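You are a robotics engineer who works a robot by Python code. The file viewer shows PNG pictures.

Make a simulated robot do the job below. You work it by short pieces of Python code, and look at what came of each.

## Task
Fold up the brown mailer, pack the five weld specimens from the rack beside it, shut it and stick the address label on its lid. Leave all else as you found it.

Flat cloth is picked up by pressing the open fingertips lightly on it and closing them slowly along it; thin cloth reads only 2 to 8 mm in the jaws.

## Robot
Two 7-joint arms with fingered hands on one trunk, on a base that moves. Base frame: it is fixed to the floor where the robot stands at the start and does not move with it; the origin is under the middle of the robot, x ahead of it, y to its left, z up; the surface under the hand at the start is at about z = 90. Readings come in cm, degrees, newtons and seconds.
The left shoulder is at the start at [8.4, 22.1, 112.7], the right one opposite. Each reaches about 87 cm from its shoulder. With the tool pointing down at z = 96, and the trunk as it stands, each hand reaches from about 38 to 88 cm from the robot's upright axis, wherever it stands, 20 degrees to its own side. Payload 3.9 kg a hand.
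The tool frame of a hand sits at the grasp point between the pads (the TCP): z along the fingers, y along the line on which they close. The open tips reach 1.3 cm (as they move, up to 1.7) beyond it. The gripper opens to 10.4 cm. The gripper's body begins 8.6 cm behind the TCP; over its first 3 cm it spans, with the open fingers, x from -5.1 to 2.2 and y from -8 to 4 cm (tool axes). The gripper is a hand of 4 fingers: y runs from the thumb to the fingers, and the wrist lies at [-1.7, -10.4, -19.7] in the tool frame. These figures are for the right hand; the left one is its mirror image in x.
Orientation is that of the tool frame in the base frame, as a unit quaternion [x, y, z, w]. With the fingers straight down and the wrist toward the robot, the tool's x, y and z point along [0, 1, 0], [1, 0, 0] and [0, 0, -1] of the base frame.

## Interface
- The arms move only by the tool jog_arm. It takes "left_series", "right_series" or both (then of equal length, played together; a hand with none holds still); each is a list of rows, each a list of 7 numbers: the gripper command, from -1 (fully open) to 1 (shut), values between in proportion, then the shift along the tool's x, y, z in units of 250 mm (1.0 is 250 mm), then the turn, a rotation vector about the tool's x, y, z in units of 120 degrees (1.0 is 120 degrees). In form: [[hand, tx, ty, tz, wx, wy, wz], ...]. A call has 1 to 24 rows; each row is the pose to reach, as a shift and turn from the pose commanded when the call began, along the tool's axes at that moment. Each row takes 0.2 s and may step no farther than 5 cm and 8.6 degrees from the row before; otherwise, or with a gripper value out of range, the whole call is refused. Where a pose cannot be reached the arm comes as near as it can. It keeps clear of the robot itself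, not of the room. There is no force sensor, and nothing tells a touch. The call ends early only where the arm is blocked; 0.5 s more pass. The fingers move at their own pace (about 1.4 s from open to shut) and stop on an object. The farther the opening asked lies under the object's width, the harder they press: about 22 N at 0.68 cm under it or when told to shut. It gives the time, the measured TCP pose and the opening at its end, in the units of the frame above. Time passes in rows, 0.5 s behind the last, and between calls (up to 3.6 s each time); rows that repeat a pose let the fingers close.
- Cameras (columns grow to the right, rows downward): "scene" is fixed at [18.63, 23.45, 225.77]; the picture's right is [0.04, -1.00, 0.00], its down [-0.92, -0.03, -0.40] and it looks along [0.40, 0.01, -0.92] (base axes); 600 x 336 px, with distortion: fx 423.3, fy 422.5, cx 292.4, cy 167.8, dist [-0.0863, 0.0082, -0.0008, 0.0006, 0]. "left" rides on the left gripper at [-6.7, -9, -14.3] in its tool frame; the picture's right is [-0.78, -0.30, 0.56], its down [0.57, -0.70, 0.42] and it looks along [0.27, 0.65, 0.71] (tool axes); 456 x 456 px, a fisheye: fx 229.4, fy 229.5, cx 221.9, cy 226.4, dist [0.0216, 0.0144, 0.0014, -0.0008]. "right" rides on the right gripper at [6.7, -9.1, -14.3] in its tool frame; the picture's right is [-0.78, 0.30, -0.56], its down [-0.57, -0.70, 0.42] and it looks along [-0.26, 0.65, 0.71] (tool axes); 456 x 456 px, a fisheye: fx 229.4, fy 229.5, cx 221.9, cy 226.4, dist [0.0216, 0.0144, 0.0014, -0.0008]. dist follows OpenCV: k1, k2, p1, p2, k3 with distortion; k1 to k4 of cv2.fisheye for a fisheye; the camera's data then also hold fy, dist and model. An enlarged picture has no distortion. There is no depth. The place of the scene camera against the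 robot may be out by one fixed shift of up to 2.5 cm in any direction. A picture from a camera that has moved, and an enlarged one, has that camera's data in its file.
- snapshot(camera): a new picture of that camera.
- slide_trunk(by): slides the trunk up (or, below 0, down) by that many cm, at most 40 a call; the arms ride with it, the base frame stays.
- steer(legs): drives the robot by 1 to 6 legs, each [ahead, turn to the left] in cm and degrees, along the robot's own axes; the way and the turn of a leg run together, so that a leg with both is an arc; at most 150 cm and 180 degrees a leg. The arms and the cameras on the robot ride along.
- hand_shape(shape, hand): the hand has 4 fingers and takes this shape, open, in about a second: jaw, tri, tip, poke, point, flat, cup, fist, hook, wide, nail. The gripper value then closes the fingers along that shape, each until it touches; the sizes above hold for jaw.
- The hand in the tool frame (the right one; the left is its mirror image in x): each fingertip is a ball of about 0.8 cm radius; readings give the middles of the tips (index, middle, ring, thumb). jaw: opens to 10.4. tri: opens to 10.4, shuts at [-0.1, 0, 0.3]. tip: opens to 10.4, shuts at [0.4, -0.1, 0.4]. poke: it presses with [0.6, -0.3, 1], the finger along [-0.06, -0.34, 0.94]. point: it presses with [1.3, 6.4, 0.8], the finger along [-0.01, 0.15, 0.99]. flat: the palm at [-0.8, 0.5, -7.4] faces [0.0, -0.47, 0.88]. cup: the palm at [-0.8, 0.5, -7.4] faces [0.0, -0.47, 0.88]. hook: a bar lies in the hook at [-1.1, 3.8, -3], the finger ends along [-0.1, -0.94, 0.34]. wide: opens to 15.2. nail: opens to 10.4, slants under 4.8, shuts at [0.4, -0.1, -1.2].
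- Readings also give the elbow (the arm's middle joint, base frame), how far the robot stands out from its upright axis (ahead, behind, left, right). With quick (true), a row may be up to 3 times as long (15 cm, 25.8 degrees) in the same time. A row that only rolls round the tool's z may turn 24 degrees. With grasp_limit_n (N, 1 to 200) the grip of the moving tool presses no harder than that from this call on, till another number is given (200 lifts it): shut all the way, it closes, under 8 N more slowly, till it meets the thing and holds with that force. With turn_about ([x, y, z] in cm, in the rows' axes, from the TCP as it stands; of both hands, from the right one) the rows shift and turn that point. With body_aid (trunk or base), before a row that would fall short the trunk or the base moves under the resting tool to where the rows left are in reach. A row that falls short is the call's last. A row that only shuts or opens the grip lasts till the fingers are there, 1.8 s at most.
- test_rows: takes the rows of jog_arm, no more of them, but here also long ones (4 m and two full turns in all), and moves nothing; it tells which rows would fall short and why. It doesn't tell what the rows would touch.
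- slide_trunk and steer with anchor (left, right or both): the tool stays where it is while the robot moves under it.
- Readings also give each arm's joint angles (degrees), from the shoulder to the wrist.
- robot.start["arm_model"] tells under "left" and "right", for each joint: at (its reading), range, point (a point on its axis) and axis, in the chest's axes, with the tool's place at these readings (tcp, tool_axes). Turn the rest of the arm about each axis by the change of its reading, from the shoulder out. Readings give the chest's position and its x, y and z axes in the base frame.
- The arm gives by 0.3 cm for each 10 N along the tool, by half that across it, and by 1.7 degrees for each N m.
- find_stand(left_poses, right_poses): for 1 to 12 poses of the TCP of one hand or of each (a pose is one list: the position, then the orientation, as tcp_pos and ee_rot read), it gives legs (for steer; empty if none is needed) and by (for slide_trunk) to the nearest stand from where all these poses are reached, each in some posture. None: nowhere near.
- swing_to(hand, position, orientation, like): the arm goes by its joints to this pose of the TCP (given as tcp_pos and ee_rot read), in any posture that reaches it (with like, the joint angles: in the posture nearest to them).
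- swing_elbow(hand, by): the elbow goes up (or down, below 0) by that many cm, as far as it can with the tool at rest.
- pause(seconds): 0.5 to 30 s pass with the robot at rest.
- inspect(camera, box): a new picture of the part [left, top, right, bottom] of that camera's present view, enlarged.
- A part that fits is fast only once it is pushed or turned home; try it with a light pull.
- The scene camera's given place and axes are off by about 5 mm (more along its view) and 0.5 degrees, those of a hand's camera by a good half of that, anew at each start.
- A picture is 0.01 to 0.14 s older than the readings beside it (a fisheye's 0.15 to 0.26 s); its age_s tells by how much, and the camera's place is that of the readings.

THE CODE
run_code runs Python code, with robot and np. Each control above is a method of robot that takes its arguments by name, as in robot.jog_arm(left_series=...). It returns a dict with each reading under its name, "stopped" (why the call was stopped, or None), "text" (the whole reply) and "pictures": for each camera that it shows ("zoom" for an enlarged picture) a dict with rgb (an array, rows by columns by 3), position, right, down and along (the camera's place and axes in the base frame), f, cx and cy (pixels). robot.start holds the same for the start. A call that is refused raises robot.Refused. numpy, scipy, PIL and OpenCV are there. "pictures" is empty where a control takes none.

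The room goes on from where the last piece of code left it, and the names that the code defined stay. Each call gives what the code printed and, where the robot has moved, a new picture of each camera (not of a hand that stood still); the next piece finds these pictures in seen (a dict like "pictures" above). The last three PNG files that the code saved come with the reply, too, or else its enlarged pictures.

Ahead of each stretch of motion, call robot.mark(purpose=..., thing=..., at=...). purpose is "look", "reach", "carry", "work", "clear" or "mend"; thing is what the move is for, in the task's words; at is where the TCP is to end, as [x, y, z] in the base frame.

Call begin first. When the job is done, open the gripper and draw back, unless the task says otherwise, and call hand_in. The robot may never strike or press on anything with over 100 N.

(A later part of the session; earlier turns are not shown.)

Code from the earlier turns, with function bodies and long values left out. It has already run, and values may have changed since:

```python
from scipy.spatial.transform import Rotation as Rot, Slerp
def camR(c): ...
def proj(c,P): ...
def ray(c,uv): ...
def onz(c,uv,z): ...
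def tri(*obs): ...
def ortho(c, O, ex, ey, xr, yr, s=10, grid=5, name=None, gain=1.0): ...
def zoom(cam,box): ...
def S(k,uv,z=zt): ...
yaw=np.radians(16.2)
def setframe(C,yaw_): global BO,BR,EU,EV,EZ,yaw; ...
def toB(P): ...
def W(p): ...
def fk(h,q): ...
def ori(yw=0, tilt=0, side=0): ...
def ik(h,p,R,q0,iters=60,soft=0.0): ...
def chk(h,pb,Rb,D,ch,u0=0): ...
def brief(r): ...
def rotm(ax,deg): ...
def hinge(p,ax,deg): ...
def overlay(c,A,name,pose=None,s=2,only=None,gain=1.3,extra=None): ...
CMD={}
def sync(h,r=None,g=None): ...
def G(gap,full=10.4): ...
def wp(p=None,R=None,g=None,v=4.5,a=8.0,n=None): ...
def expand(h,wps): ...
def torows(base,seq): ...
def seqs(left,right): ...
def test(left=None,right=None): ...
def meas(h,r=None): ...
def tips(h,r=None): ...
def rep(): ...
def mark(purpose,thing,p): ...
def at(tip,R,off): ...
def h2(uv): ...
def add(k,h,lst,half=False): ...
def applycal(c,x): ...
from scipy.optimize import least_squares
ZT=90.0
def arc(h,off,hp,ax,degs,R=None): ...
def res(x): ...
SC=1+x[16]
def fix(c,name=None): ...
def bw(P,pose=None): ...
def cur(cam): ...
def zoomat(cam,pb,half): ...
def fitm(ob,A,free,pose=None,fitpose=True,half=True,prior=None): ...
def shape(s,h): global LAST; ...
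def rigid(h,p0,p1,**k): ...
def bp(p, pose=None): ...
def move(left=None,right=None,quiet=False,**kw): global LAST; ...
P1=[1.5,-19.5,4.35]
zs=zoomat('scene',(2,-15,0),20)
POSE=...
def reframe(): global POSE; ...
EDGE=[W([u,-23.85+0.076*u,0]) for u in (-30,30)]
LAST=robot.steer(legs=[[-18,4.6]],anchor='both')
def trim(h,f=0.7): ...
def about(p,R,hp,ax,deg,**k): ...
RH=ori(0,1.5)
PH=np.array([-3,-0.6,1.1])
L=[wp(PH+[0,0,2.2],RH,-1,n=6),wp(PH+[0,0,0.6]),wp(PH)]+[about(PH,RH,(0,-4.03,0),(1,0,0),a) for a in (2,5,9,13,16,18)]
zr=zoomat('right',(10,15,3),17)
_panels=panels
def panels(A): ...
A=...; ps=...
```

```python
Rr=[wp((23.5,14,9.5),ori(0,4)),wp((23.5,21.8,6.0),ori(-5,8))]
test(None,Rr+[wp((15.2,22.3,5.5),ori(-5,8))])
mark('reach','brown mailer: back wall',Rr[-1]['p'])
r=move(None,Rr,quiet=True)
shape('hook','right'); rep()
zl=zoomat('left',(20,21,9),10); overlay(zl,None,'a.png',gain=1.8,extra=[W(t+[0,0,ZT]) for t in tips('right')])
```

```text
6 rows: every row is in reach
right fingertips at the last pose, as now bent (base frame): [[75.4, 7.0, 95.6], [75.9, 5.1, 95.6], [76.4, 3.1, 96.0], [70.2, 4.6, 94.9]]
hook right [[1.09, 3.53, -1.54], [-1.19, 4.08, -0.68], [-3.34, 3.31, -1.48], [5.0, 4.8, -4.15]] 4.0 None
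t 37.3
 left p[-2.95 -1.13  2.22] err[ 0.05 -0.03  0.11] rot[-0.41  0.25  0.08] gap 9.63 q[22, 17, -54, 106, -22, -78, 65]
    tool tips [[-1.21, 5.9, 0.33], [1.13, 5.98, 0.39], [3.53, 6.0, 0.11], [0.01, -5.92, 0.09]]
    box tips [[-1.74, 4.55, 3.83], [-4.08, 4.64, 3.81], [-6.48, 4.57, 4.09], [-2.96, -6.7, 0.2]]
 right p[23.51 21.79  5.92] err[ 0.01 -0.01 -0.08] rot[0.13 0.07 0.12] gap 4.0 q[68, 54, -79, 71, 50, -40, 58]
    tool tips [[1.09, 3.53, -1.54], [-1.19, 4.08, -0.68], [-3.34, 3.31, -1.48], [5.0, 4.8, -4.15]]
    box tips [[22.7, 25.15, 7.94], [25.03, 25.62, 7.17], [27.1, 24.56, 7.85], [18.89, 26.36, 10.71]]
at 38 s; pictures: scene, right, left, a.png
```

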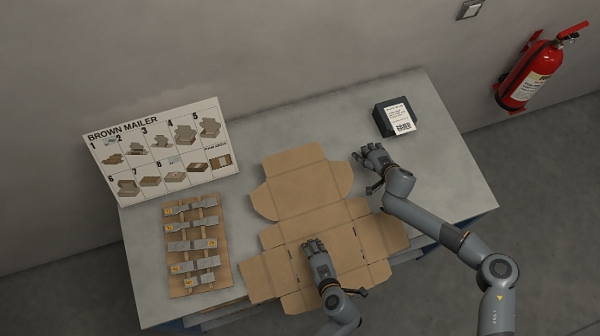

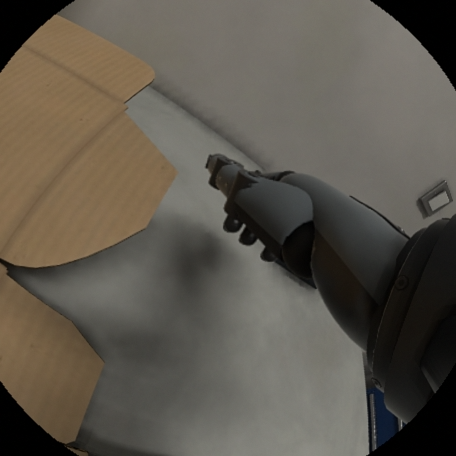

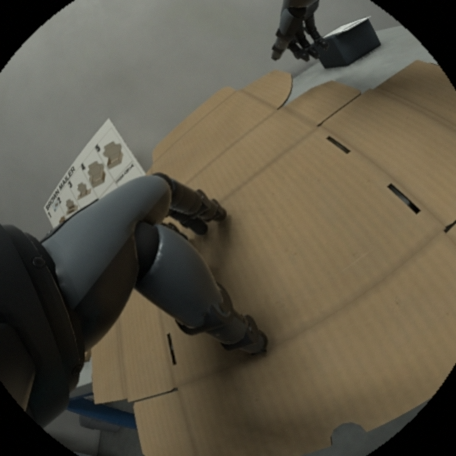

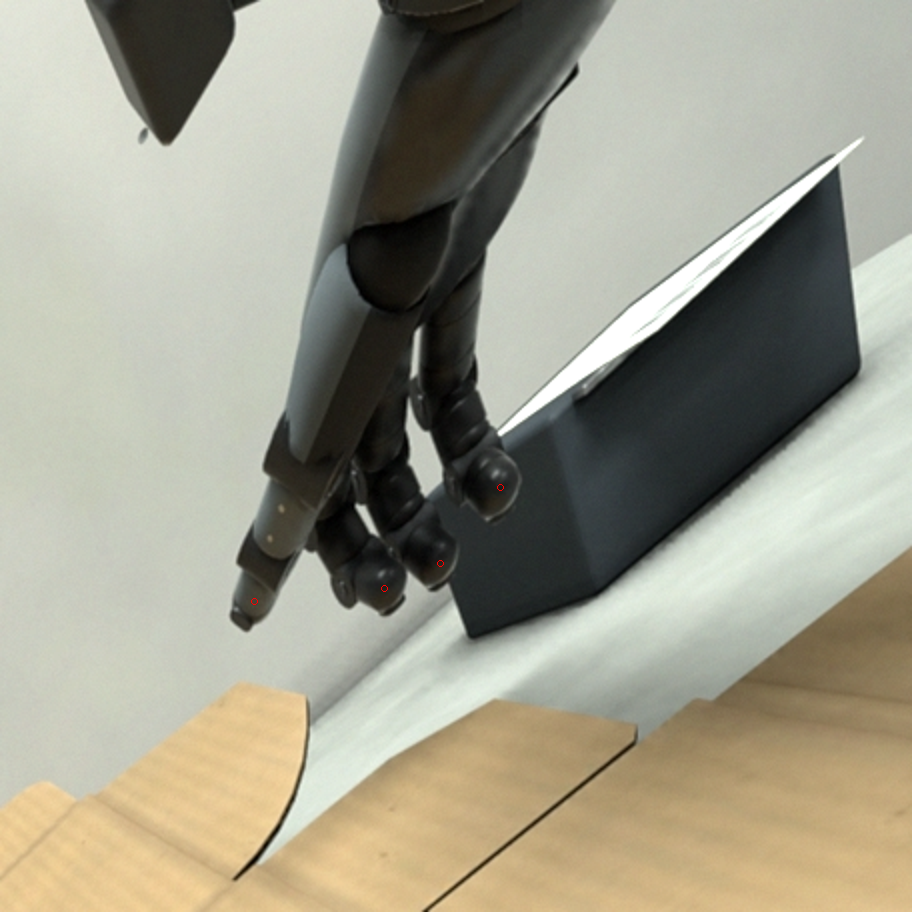

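```python
shape('jaw','right')
zr=zoomat('right',(12,18,6),14); overlay(zr,A,'a.png',pose=ps)
zs=zoomat('scene',(2,5,3),20); overlay(zs,A,'b.png',pose=ps)
```

```text
jaw right [[1.28, 5.49, 0.36], [-1.11, 5.92, 0.29], [-3.49, 5.87, 0.01], [0.63, -5.54, 0.27]] 9.42 None
at 43 s; pictures: scene, right, a.png, b.png
```

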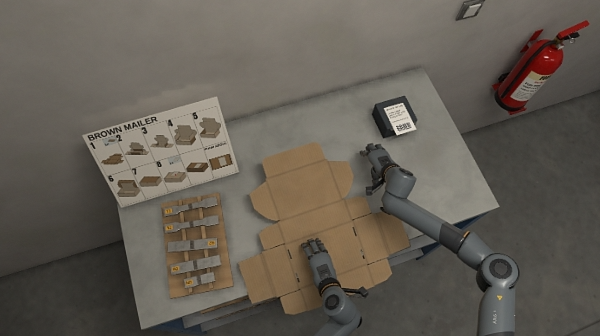

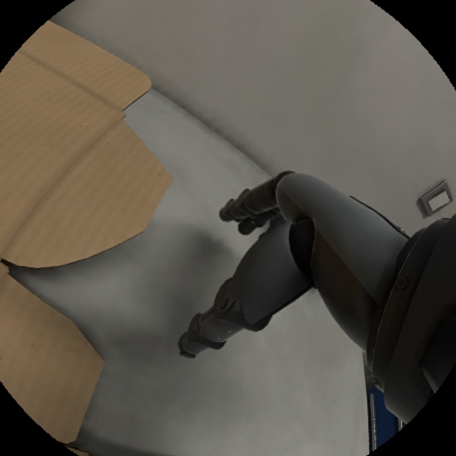

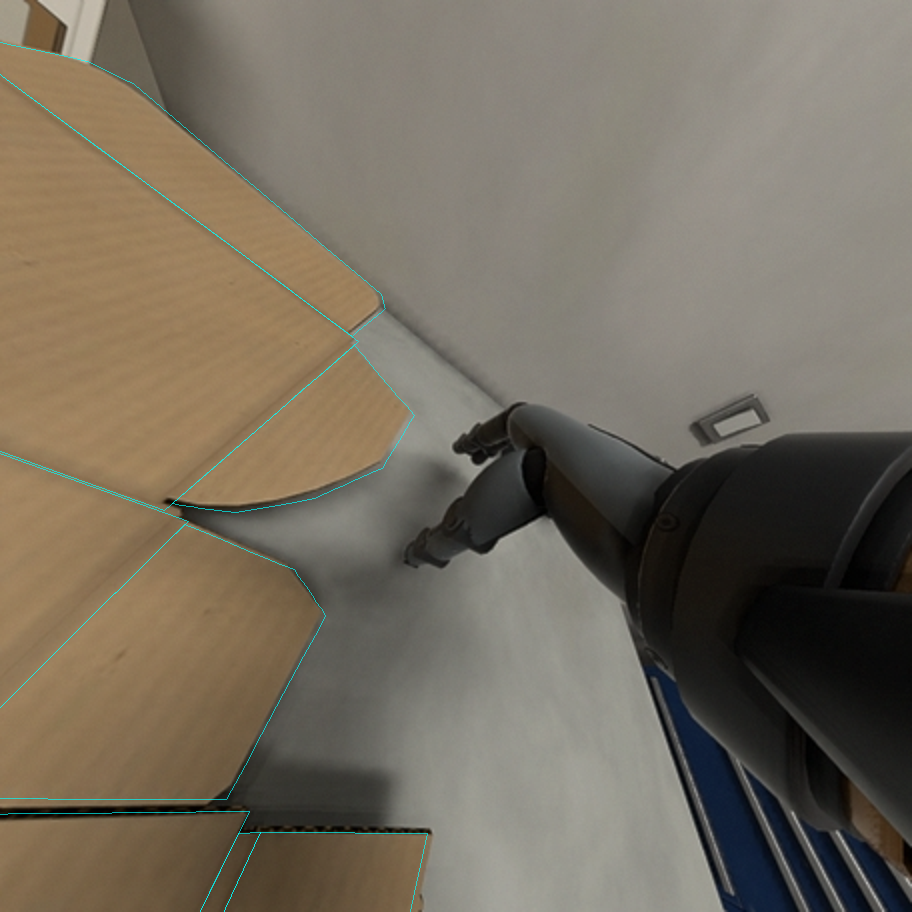

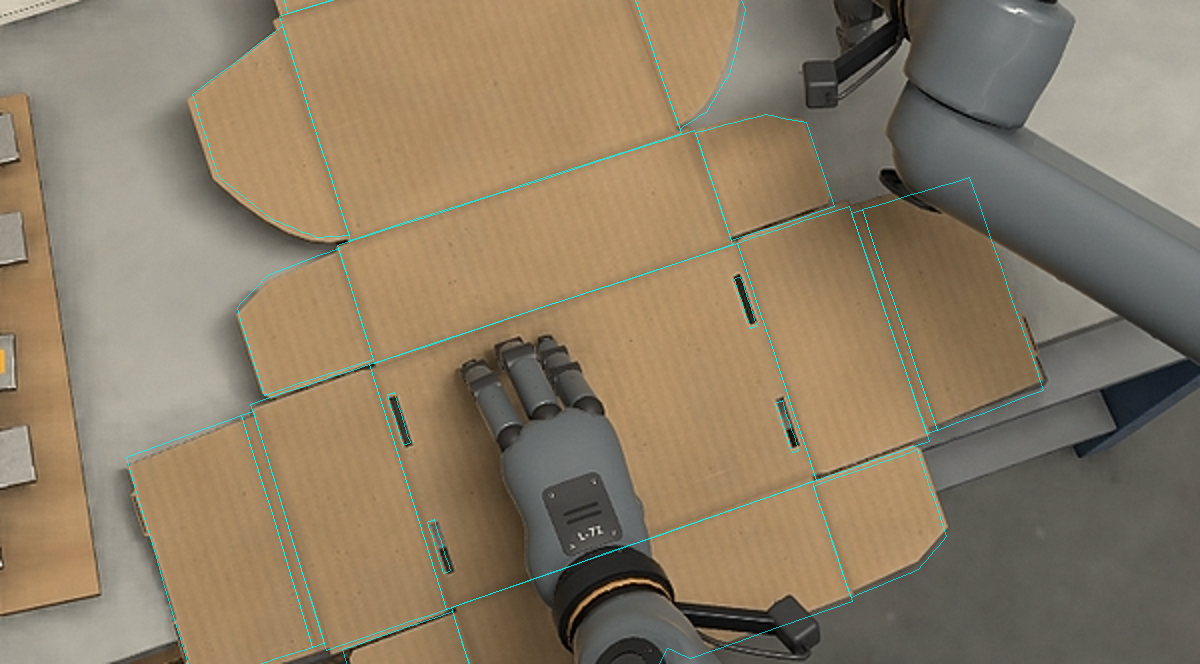

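```python
def FT(h,gap):  # middle fingertip and thumb in the tool frame for the jaw shape
    s=-1 if h=='right' else 1
    return np.array([1.1*s,gap/2+0.8,0.44]),np.array([0,-(gap/2+0.8),0.3])
m6,t6=FT('right',6)
Rk=ori(-18,-16)
Rr=[wp(at((22.5,24.0,6.1),Rk,m6),Rk,G(6),n=4),wp(at((14.7,24.6,6.0),Rk,m6),v=2.5)]
def lidpose(al,rad=18.2,u=14.7,hp=(7.5,0.1)):
    t=np.clip((al-20)/70,0,1.5); R=ori(-18+22*min(t,1),-16+30*t)
    a=np.radians(al); tip=np.array([u,hp[0]+rad*np.cos(a)+1.0*np.sin(a),hp[1]+rad*np.sin(a)-1.0*np.cos(a)])
    return wp(at(tip,R,m6),R)
arcR=[lidpose(a) for a in range(28,101,8)]
test(None,Rr+arcR)
mark('reach','brown mailer: back wall',Rr[-1]['p'])
r=move(None,Rr)
zl=zoomat('left',(14,22,8),9); overlay(zl,None,'a.png',gain=1.6,extra=[W(t+[0,0,ZT]) for t in tips('right')])
```

```text
18 rows: every row is in reach
right fingertips at the last pose, as now bent (base frame): [[57.5, 2.6, 109.0], [58.7, 0.6, 109.0], [59.6, -1.6, 109.4], [47.8, -3.2, 105.5]]
t 47.1
 left p[-3.07 -1.21  2.27] err[-0.07 -0.1   0.16] rot[-0.34  0.19 -0.09] gap 9.37 q[22, 17, -54, 106, -22, -78, 65]
    tool tips [[-1.21, 5.9, 0.33], [1.13, 5.98, 0.39], [3.53, 6.0, 0.11], [0.04, -5.62, 0.11]]
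    box tips [[-1.84, 4.47, 3.89], [-4.18, 4.57, 3.87], [-6.58, 4.5, 4.15], [-3.12, -6.48, 0.32]]
 right p[12.55 21.5   7.53] err[-0.01 -0.08  0.06] rot[ 0.03 -0.09 -0.07] gap 5.86 q[84, 18, -76, 23, 77, -67, 42]
    tool tips [[1.01, 3.81, 0.39], [-1.15, 3.81, 0.45], [-3.32, 3.79, -0.03], [0.0, -3.95, 0.22]]
    box tips [[12.7, 25.19, 6.11], [14.75, 24.51, 6.05], [16.85, 23.94, 6.52], [11.36, 17.83, 8.4]]
at 47 s; pictures: scene, right, a.png
```

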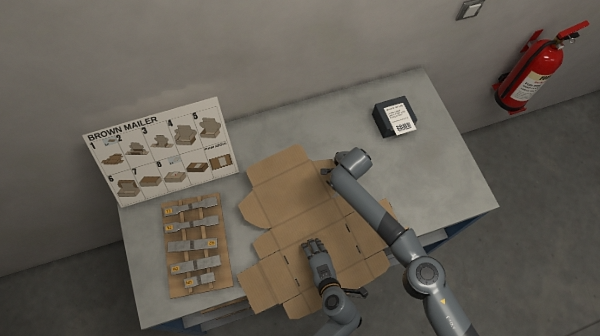

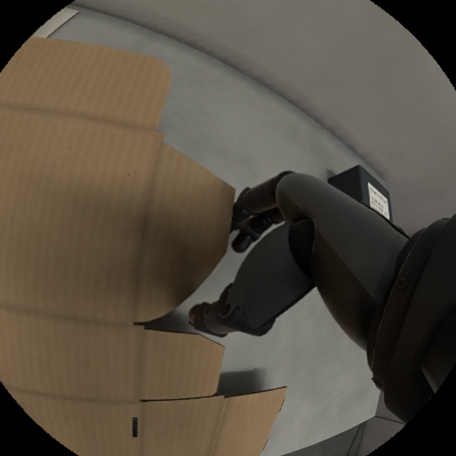

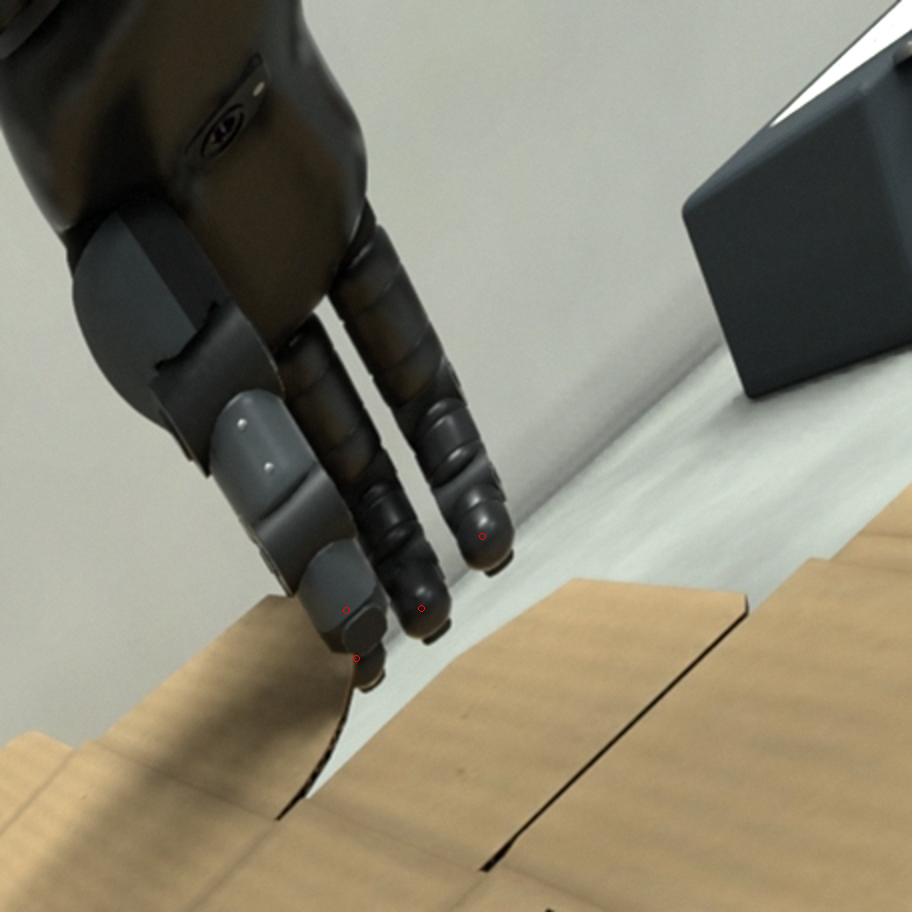

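```python
panels=_panels
EDGEV=-4.03
def bp(p,pose=None):
    pose=POSE if pose is None else pose
    q=(np.array(p,float)*SC)@rotm([0,0,1],pose[2]).T+[pose[0],pose[1],0]
    if len(pose)>3:
        T=hinge([0,EDGEV,0],[1,0,0],pose[3]); q=q@T[:3,:3].T+T[:3,3]
    return q
def bw(P,pose=None): return W(bp(P,pose)+[0,0,ZT])
def fitm(ob,A,free,pose=None,fitpose=True,half=True):
    pose=list(POSE if pose is None else pose); A=dict(A); n0=len(pose)
    def f(x):
        A2=dict(A); A2.update(zip(free,x[n0:])); Pn=panels(A2); ps=x[:n0] if fitpose else pose; out=[]
        for c,n,i,uv in ob:
            pm=Pn[n].mean(0) if i is None else Pn[n][i]
            d=ray(c,h2(uv) if half else uv); q=bw(pm,ps)-c['position']; out+=list(q-d*(d@q))
        return np.r_[out,1e-3*(x[:n0]-pose),2e-4*(x[n0:]-[A.get(k,0) for k in free])]
    s=least_squares(f,np.r_[pose,[A.get(k,0.) for k in free]]); A.update({k:round(float(v),1) for k,v in zip(free,s.x[n0:])})
    print('pose',s.x[:n0],{k:A[k] for k in free},'res',np.round(np.linalg.norm(s.fun[:3*len(ob)].reshape(-1,3),axis=1),2)); return list(s.x[:n0]),A
A={}
zs=zoomat('scene',(0,8,3),24); overlay(zs,A,'a.png',pose=[-1,0.5,10,14])
zr=zoomat('right',(10,20,6),11); overlay(zr,A,'b.png',pose=[-1,0.5,10,14])
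```

```text
at 50 s; pictures: a.png, b.png
```

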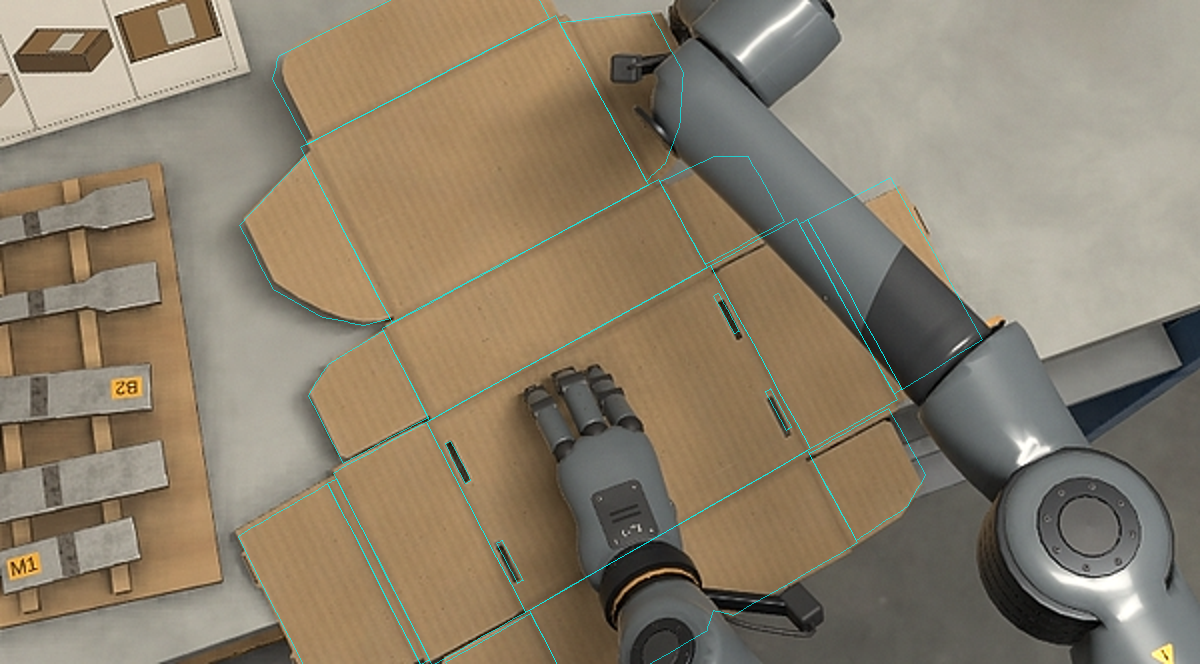

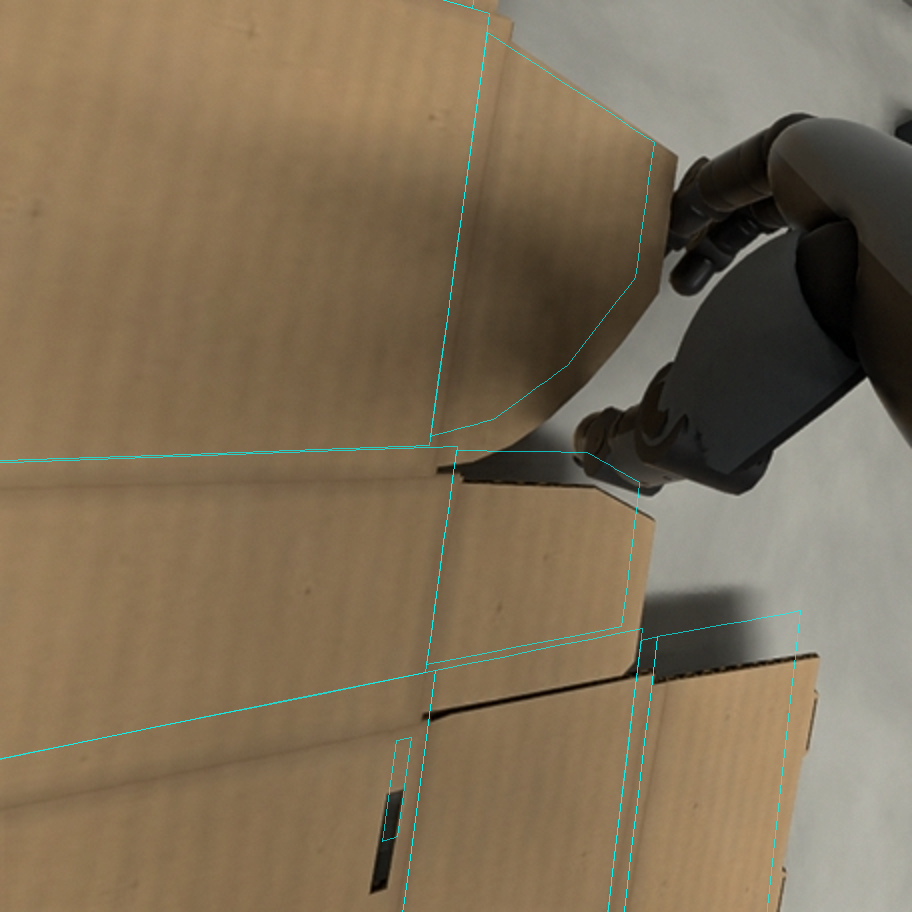

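```python
ps,A=fitm([(zs,'slotr1',None,(730,319)),(zs,'slotr-1',None,(780,416)),(zs,'slotl1',None,(457,462)),(zs,'slotl-1',None,(509,564)),(zs,'Dl',4,(243,222)),(zs,'Dr',4,(664,13)),(zs,'Ir',2,(900,186)),(zs,'Il',2,(236,531)),(zs,'L',3,(306,141)),
(zr,'Dr',4,(677,156)),(zr,'Dr',3,(658,293)),(zr,'L',2,(513,22)),(zr,'EBr',2,(654,519)),(zr,'Ir',2,(818,655)),(zr,'slotr1',None,(387,841))],{},['B','L'],pose=[-1,0.5,10,14])
for k in ['Dr','EBr','Ir','Il','L']: print(k,np.round(bp(panels(A)[k],ps),1).tolist())
print(tips('right'))
```

```text
pose [-1.1   0.29  8.71 18.83] {'B': -3.8, 'L': -1.2} res [0.09 0.05 0.07 0.19 0.17 0.12 0.13 0.07 0.12 0.02 0.23 0.16 0.05 0.08 0.13]
Dr [[7.2, 15.9, 6.5], [9.0, 16.7, 6.7], [11.0, 18.9, 7.3], [12.7, 22.5, 8.2], [12.0, 27.5, 9.4], [5.2, 28.9, 9.6]]
EBr [[9.2, 8.9, 4.6], [16.0, 9.9, 5.0], [15.1, 15.1, 6.3], [12.7, 16.0, 6.6], [8.1, 15.6, 6.4]]
Ir [[19.8, -3.7, 0.3], [26.9, -2.5, 0.7], [24.8, 10.3, 5.1], [17.7, 9.5, 4.8]]
Il [[-19.9, -9.5, -1.6], [-27.0, -10.3, -1.9], [-29.1, 2.5, 2.4], [-22.0, 3.7, 2.9]]
L [[-14.0, 12.6, 5.4], [7.3, 15.6, 6.4], [5.1, 29.5, 9.8], [-16.1, 26.4, 8.7]]
[[12.7  25.19  6.11]
 [14.75 24.51  6.05]
 [16.85 23.94  6.52]
 [11.36 17.83  8.4 ]]
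at 50 s; pictures: none, as the robot has not moved
```

```python
m7,t7=FT('right',7); i7=np.array([1.05,4.3,0.39])
Rk=ori(-12,-9)
Rr=[wp(at((13.3,27.3,7.3),Rk,i7),Rk,G(7),n=4),wp(),wp(at((9.0,27.4,7.4),Rk,i7),v=1.5)]
test(None,Rr)
```

```text
8 rows: every row is in reach
right fingertips at the last pose, as now bent (base frame): [[74.8, 12.8, 97.5], [75.3, 10.8, 97.5], [75.7, 8.6, 97.9], [67.6, 10.7, 98.9]]
at 52 s; pictures: scene
```

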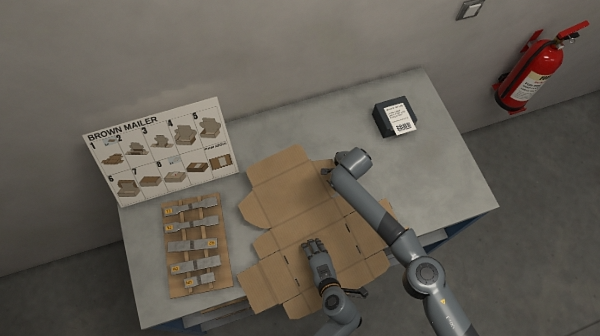

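```python
mark('mend','brown mailer: back wall',Rr[-1]['p'])
r=move(None,Rr[:1])
zr=zoomat('right',(11,24,8),8); overlay(zr,A,'b.png',pose=ps,gain=1.6,extra=[W(t+[0,0,ZT]) for t in tips('right')])
zl=zoomat('left',(11,23,8),8); overlay(zl,A,'a.png',pose=ps,gain=1.6,extra=[W(t+[0,0,ZT]) for t in tips('right')])
```

```text
t 53.5
 left p[-3.06 -1.2   2.29] err[-0.06 -0.09  0.18] rot[-0.37  0.03 -0.12] gap 9.33 q[23, 18, -55, 107, -21, -78, 65]
    tool tips [[-1.21, 5.9, 0.33], [1.13, 5.98, 0.39], [3.53, 6.0, 0.11], [-0.08, -5.76, 0.1]]
    box tips [[-1.84, 4.48, 3.91], [-4.18, 4.58, 3.88], [-6.58, 4.51, 4.15], [-2.99, -6.61, 0.31]]
 right p[13.53 22.92  8.29] err[ 0.07 -0.07 -0.07] rot[ 0.23 -0.28 -0.23] gap 6.71 q[80, 29, -75, 41, 70, -62, 46]
    tool tips [[1.11, 4.16, 0.43], [-1.14, 4.24, 0.44], [-3.28, 4.17, -0.02], [-0.02, -4.29, 0.24]]
    box tips [[13.3, 27.1, 7.23], [15.52, 26.7, 7.22], [17.61, 26.25, 7.69], [12.64, 18.73, 8.7]]
at 56 s; pictures: scene, right, b.png, a.png
```

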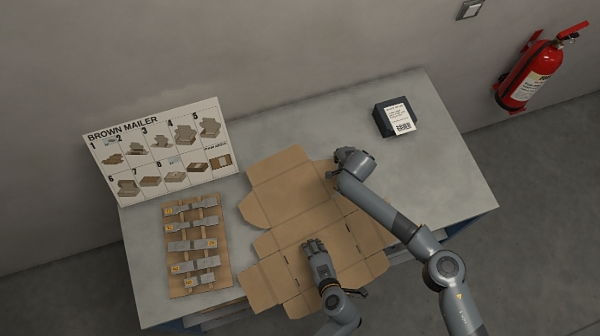

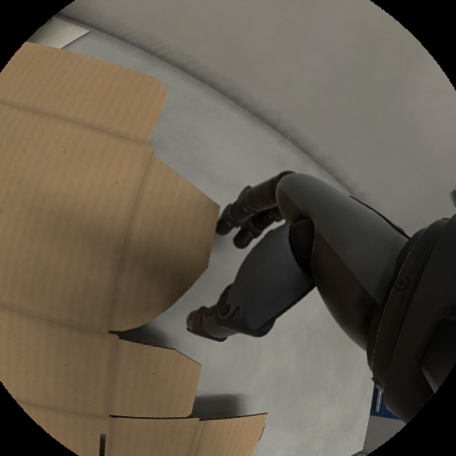

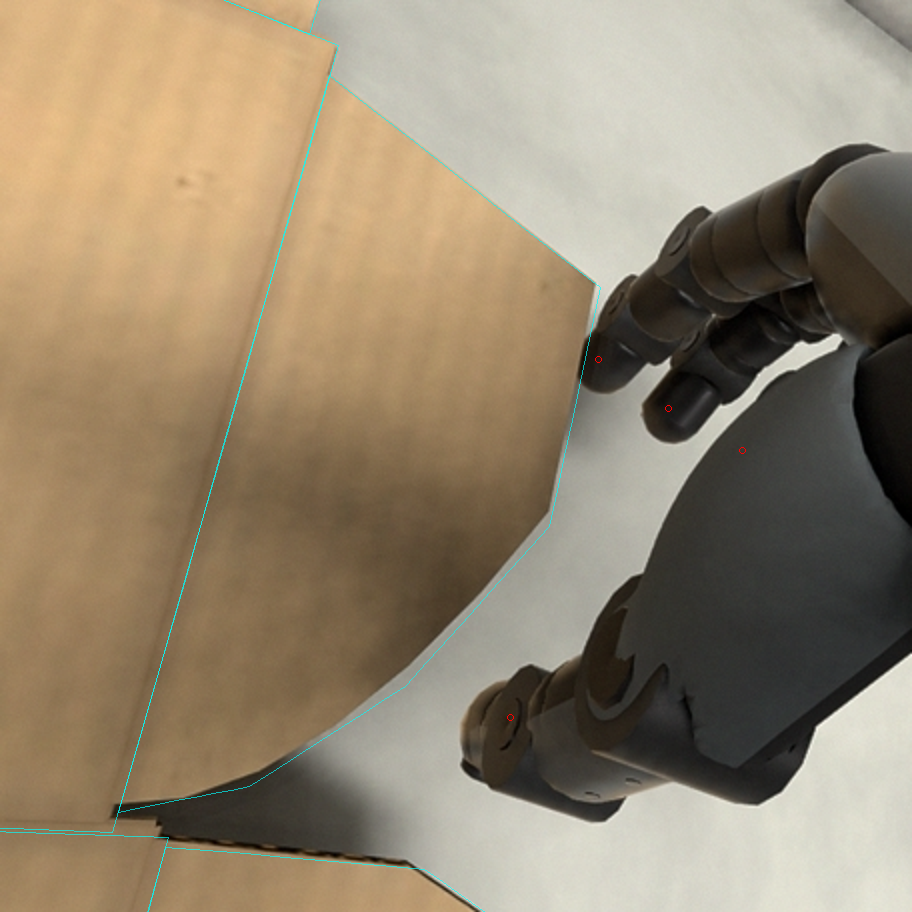

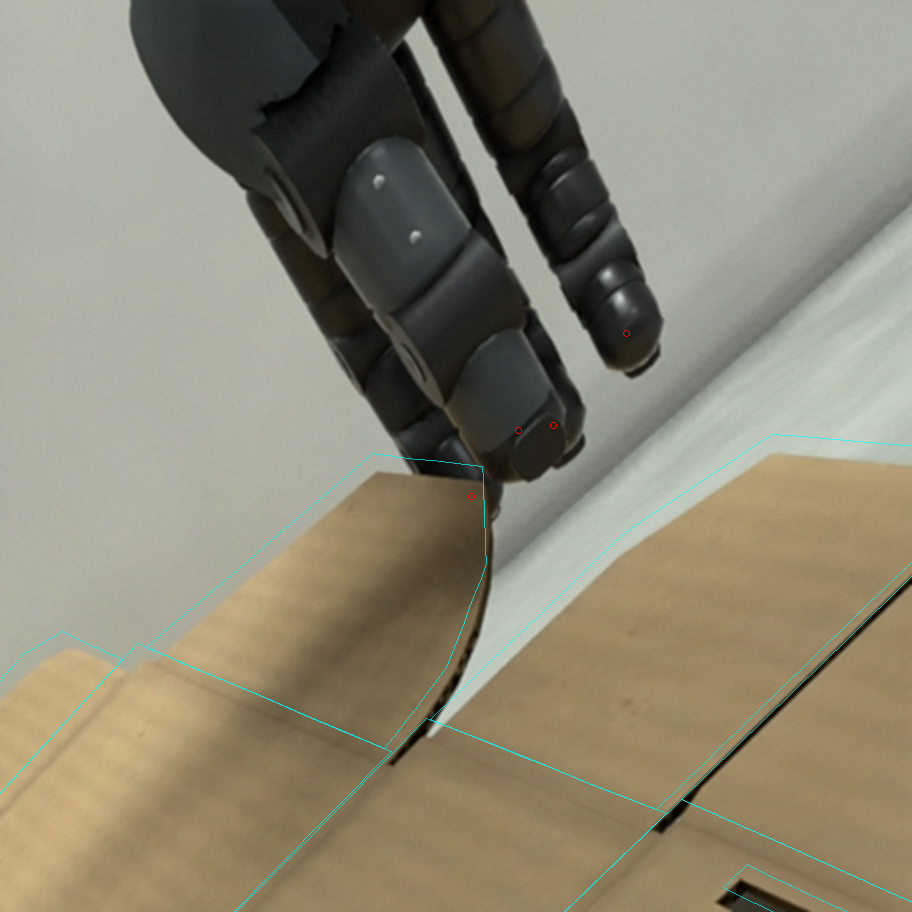

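```python
for a,b in [((595,285),(377,471)),((549,511),(483,478))]:
    P,e=tri((zr,h2(a)),(zl,h2(b))); print(toB(P)-[0,0,ZT],e)
# index joints: on the finger's outer side plane (tool x about 1.1+0.9)
p,R=meas('right'); pw=W(p+[0,0,ZT]); Rw=BR@R
for uv,x0 in [((618,302),1.95),((680,243),2.05),((608,362),1.1)]:
    d=Rw.T@ray(zr,h2(uv)); o=Rw.T@(zr['position']-pw); q=o+d*(x0-o[0])/d[0]; print('tool',q,'box',p+R@q)
```

```text
[11.93 27.76  9.05] [0.03, 0.03]
[12.7  22.85  7.94] [0.01, 0.01]
tool [ 1.95  4.07 -1.61] box [12.52 27.5   9.26]
tool [ 2.05  4.16 -3.92] box [12.51 27.95 11.53]
tool [ 1.1   3.66 -0.25] box [13.23 26.72  7.98]
at 56 s; pictures: none, as the robot has not moved
```

```python
Rr=[wp(at((13.2,28.9,7.4),Rk,i7),n=2),wp(at((8.7,29.5,7.5),Rk,i7),v=1.6),wp(at((8.9,28.6,7.5),Rk,i7)),wp(at((11.4,27.6,7.3),Rk,i7),v=1.0),wp(at((13.8,26.55,7.05),Rk,i7),v=1.0)]
t=test(None,Rr)
if 'every row' in t['text']:
    r=move(None,Rr)
    zs=zoomat('scene',(0,8,3),24); overlay(zs,A,'c.png',pose=[0,0,0,18])
    zr=zoomat('right',(13,22,8),10); overlay(zr,A,'b.png',pose=[0,0,0,18],gain=1.6,extra=[W(t+[0,0,ZT]) for t in tips('right')])
```

```text
12 rows: right hand would fall short: row 2, 3, 4, 5, 6, 7 (row 2: the arm is stretched; short by 0.5 cm and 0.0 degrees; another posture of the arm reaches the last pose; with body_aid the robot looks for a place from which the rows are in reach)
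right fingertips at the last pose, as now bent (base frame): [[76.2, 8.2, 97.1], [76.6, 6.1, 97.1], [77.0, 3.9, 97.5], [68.1, 5.8, 98.5]]
at 58 s; pictures: scene
```

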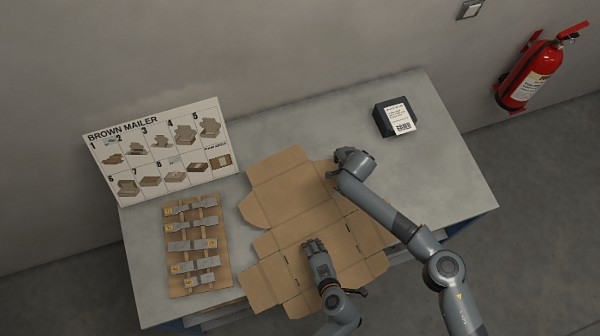

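```python
i8=np.array([1.1,4.8,0.38]); R2=ori(-8,-4); R3=ori(-14,-11)
Rr=[wp(at((13.2,28.9,7.4),R2,i8),R2,G(8),n=3),wp(at((9.0,29.5,7.5),R2,i8),v=1.6),wp(at((9.2,28.8,7.5),R2,i8)),wp(at((13.8,26.55,7.05),R3,i7),R3,G(7),n=6)]
t=test(None,Rr)
if 'every row' in t['text']:
    r=move(None,Rr)
    zs=zoomat('scene',(0,8,3),24); overlay(zs,A,'c.png',pose=[0,0,0,18])
    zr=zoomat('right',(13,22,8),10); overlay(zr,A,'b.png',pose=[0,0,0,18],gain=1.6,extra=[W(t+[0,0,ZT]) for t in tips('right')])
```

```text
13 rows: every row is in reach
right fingertips at the last pose, as now bent (base frame): [[76.2, 8.2, 97.1], [76.5, 6.1, 97.1], [76.9, 3.9, 97.5], [68.1, 6.1, 98.8]]
t 63.4
 left p[-3.06 -1.22  2.25] err[-0.06 -0.11  0.14] rot[-0.34  0.19 -0.09] gap 9.43 q[23, 18, -55, 107, -21, -78, 65]
    tool tips [[-1.21, 5.9, 0.33], [1.13, 5.98, 0.39], [3.53, 6.0, 0.11], [0.07, -5.85, 0.13]]
    box tips [[-1.84, 4.46, 3.87], [-4.18, 4.56, 3.85], [-6.57, 4.49, 4.13], [-3.14, -6.7, 0.21]]
 right p[13.83 22.37  8.27] err[0.02 0.1  0.02] rot[0.21 0.07 0.21] gap 6.93 q[80, 29, -73, 41, 69, -65, 46]
    tool tips [[1.18, 4.27, 0.42], [-1.07, 4.32, 0.42], [-3.29, 4.33, 0.08], [0.01, -4.38, 0.3]]
    box tips [[13.66, 26.65, 7.06], [15.86, 26.16, 7.05], [18.04, 25.7, 7.37], [12.78, 18.14, 8.8]]
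at 64 s; pictures: scene, right, c.png, b.png
```

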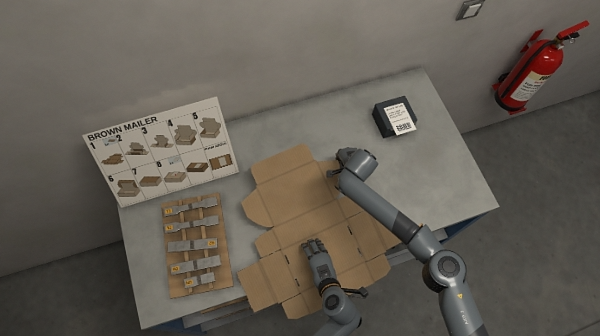

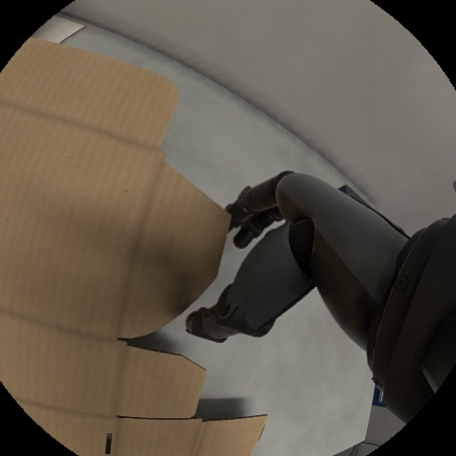

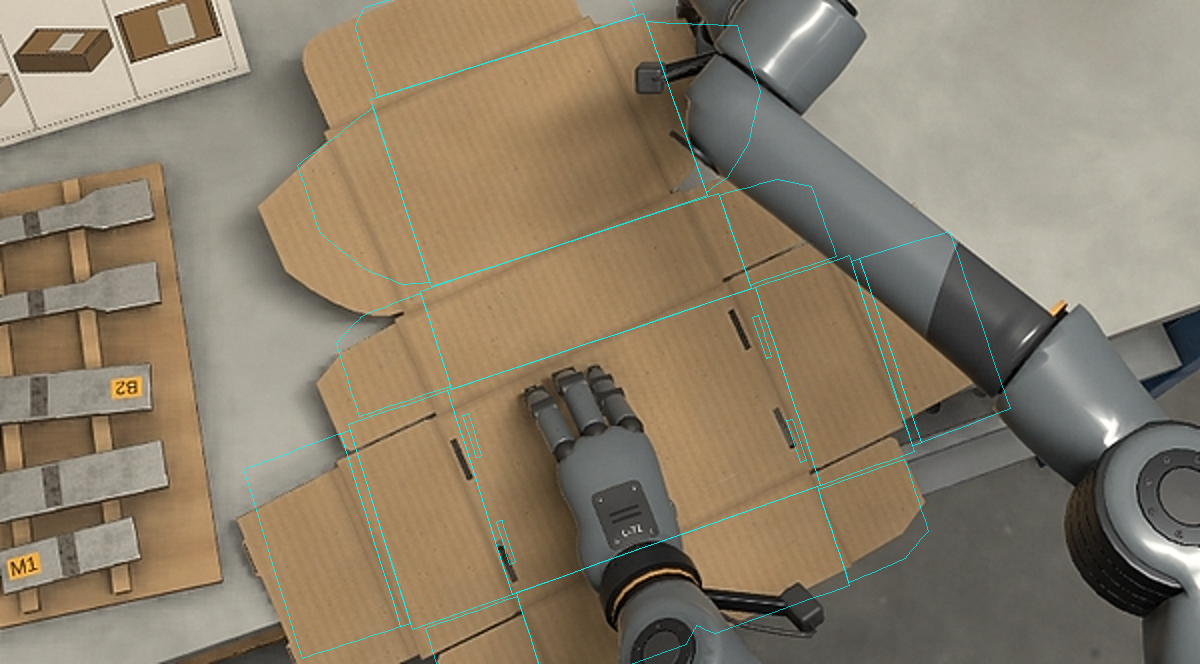

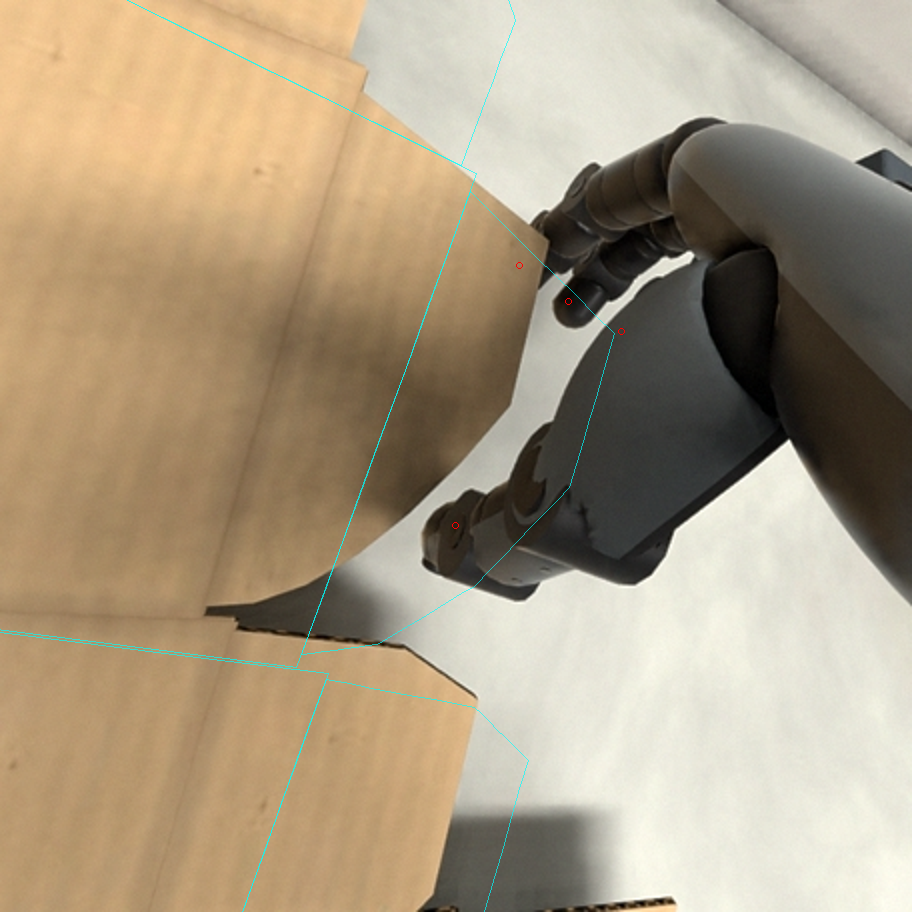

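```python
zl=zoomat('left',(11,18,7),12); overlay(zl,None,'a.png',gain=1.5)
ps,A=fitm([(zs,'slotr1',None,(739,329)),(zs,'slotr-1',None,(784,428)),(zs,'slotl1',None,(461,458)),(zs,'slotl-1',None,(507,562)),(zs,'Dl',4,(258,206)),(zs,'Il',2,(238,518)),(zs,'L',3,(325,131)),
(zr,'Dr',4,(549,241)),(zr,'Dr',3,(511,404)),(zr,'L',2,(367,70)),(zr,'EBr',2,(477,697)),(zr,'Ir',2,(674,899))],{},['B','L'],pose=[-0.6,0.3,5,18])
for k in ['Dr','Ir','Il']: print(k,np.round(bp(panels(A)[k],ps),1).tolist())
overlay(zl,A,'a.png',pose=ps,gain=1.5)
```

```text
pose [-0.91 -0.06  6.19 18.07] {'B': -1.4, 'L': -1.0} res [0.07 0.04 0.07 0.12 0.05 0.13 0.11 0.08 0.24 0.08 0.17 0.14]
Dr [[8.1, 15.2, 6.3], [10.0, 15.9, 6.5], [12.1, 18.0, 7.1], [13.9, 21.5, 8.1], [13.4, 26.5, 9.5], [6.7, 28.1, 9.9]]
Ir [[19.8, -4.9, -0.1], [26.9, -4.0, 0.2], [25.5, 9.0, 4.4], [18.3, 8.4, 4.3]]
Il [[-20.1, -9.0, -1.4], [-27.3, -9.6, -1.6], [-28.8, 3.4, 2.6], [-21.6, 4.3, 2.9]]
at 66 s; pictures: a.png
```

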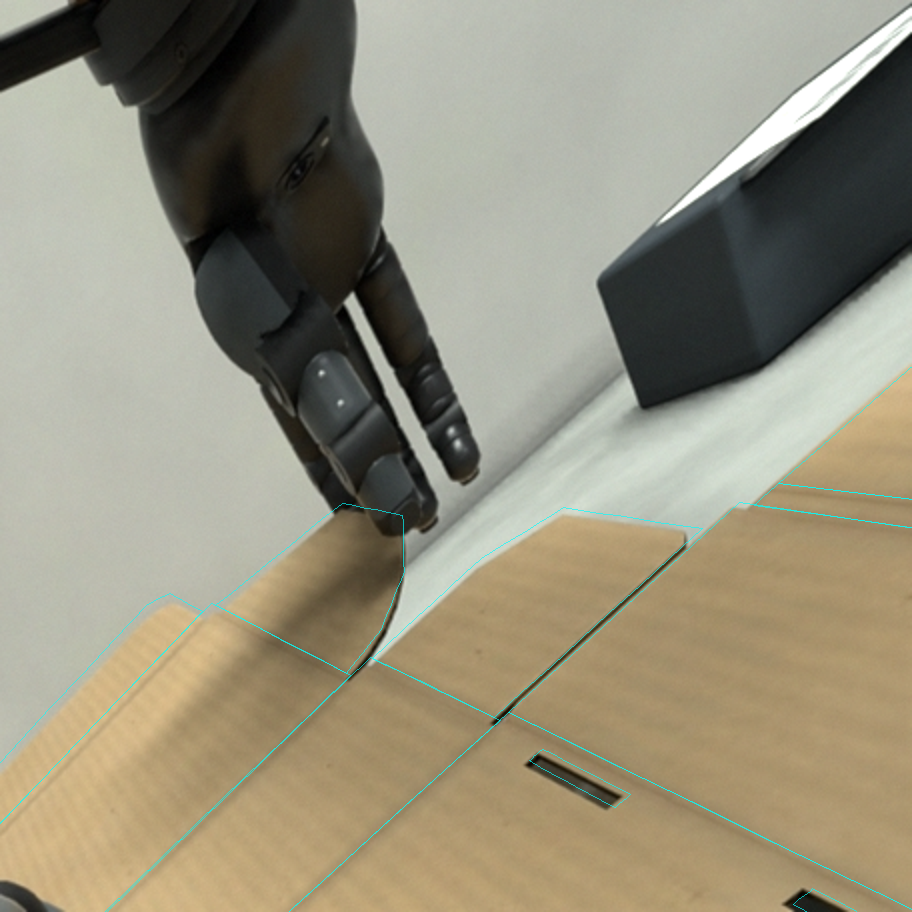

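```python
def lidwp(pi_,be,rho,de,tilt,yw,u=13.5,pose=None,off=i7,**k):
    pose=list(ps[:3] if pose is None else pose)+[pi_]; b=np.radians(be)
    tip=bp((u,7.45+rho*np.cos(b)+de*np.sin(b),0.1+rho*np.sin(b)-de*np.cos(b)),pose); R=ori(pose[2]+yw,tilt)
    return wp(at(tip,R,off),R,**k)
R2=ori(-12,-7)
Rr=[wp(at((13.3,27.4,7.5),R2,i7),R2),wp(at((9.8,28.1,7.8),R2,i7),v=1.9),wp(at((9.8,27.45,7.9),R2,i7))]
sch=[(15,3.5,19.55,1.6,-7,-18),(11.5,9.5,19.45,1.5,-7,-18),(7.5,16,19.35,1.45,-7,-17),(3.5,22.5,19.25,1.4,-7,-16),(0,28,19.1,1.3,-7,-15),(0,33,19.0,1.25,-7,-14),(0,40,18.8,1.2,-7,-12),(0,48,18.6,1.1,-5,-10),(0,57,18.4,1,-2,-7),(0,66,18.2,1,2,-4),(0,75,18,1,6,-2),(0,84,18,1,10,0),(0,92,18,1,13,0),(0,99,18,1,16,0),(0,103,18,1,17,0)]
Rr+=[lidwp(*s) for s in sch]
L=[wp(n=4)]+[about(PH,RH,(0,-4.03,0),(1,0,0),s[0]) for s in sch[:4]]+[wp((-3,-0.8,1.3),ori(0,0)),wp((-3,-0.8,1.0),ori(0,-1))]
print(lidwp(18,-2,19.6,1.65,-7,-18)['p'],Rr[2]['p'])
t=test(L,Rr)
if 'every row' in t['text']:
    mark('work','brown mailer: back wall',Rr[-1]['p'])
    r=move(L,Rr)
```

```text
[ 9.85 23.21  8.81] [ 9.95 23.1   8.81]
19 rows: every row is in reach
left fingertips at the last pose, as now bent (base frame): [[50.7, 15.1, 90.6], [50.0, 17.3, 90.5], [49.1, 19.5, 90.8], [39.5, 12.0, 91.0]]
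right fingertips at the last pose, as now bent (base frame): [[56.3, 2.4, 108.0], [57.3, 0.4, 108.1], [58.2, -1.6, 108.4], [49.4, -2.5, 105.6]]
t 72.6
 left p[-2.85 -0.71  1.44] err[0.15 0.09 0.44] rot[1.25 0.04 0.06] gap 10.36 q[30, 13, -47, 101, 0, -89, 57]
    tool tips [[-1.21, 5.9, 0.33], [1.13, 5.98, 0.39], [3.53, 6.0, 0.11], [-0.05, -5.97, 0.03]]
    box tips [[-1.65, 5.19, 1.14], [-3.99, 5.27, 1.08], [-6.39, 5.29, 1.36], [-2.8, -6.68, 1.38]]
 right p[13.48  1.55 17.29] err[-0.16 -0.16  0.16] rot[ 0.29 -0.21 -0.04] gap 6.95 q[57, 85, -67, 133, 29, -55, 80]
    tool tips [[1.06, 4.37, 0.36], [-1.07, 4.32, 0.42], [-3.29, 4.33, 0.08], [0.01, -4.38, 0.3]]
    box tips [[11.96, 5.69, 18.24], [14.08, 5.89, 18.18], [16.3, 6.04, 18.51], [13.91, -2.52, 15.7]]
at 73 s; pictures: scene, right, left
```

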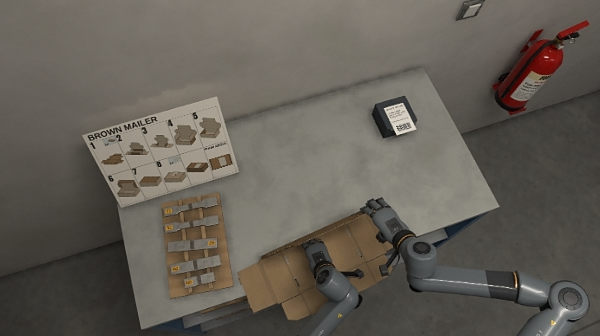

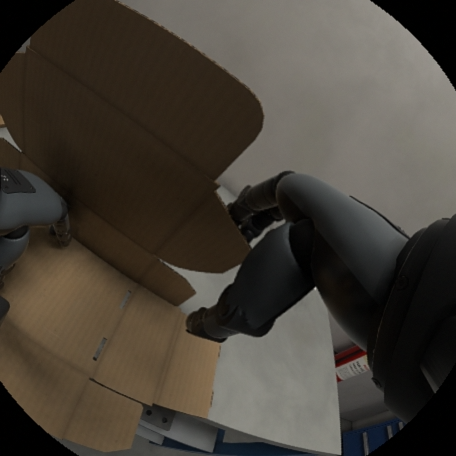

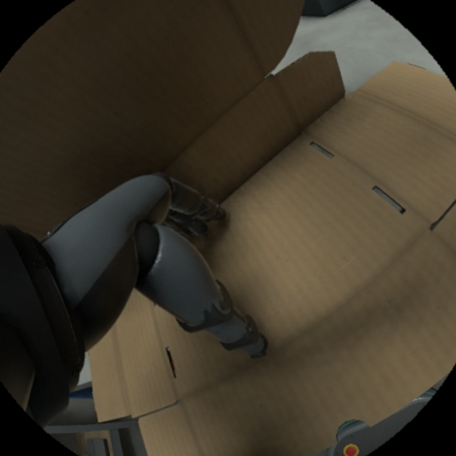

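```python
ps=ps[:3]; A={'B':98,'L':8}
zs=zoomat('scene',(0,0,5),20); overlay(zs,A,'c.png',pose=ps)
zr=zoomat('right',(9,4,9),17); overlay(zr,A,'b.png',pose=ps,gain=2.0)
zl=zoomat('left',(11,5,6),13); overlay(zl,A,'a.png',pose=ps,gain=2.0)
```

```text
at 73 s; pictures: c.png, b.png, a.png
```

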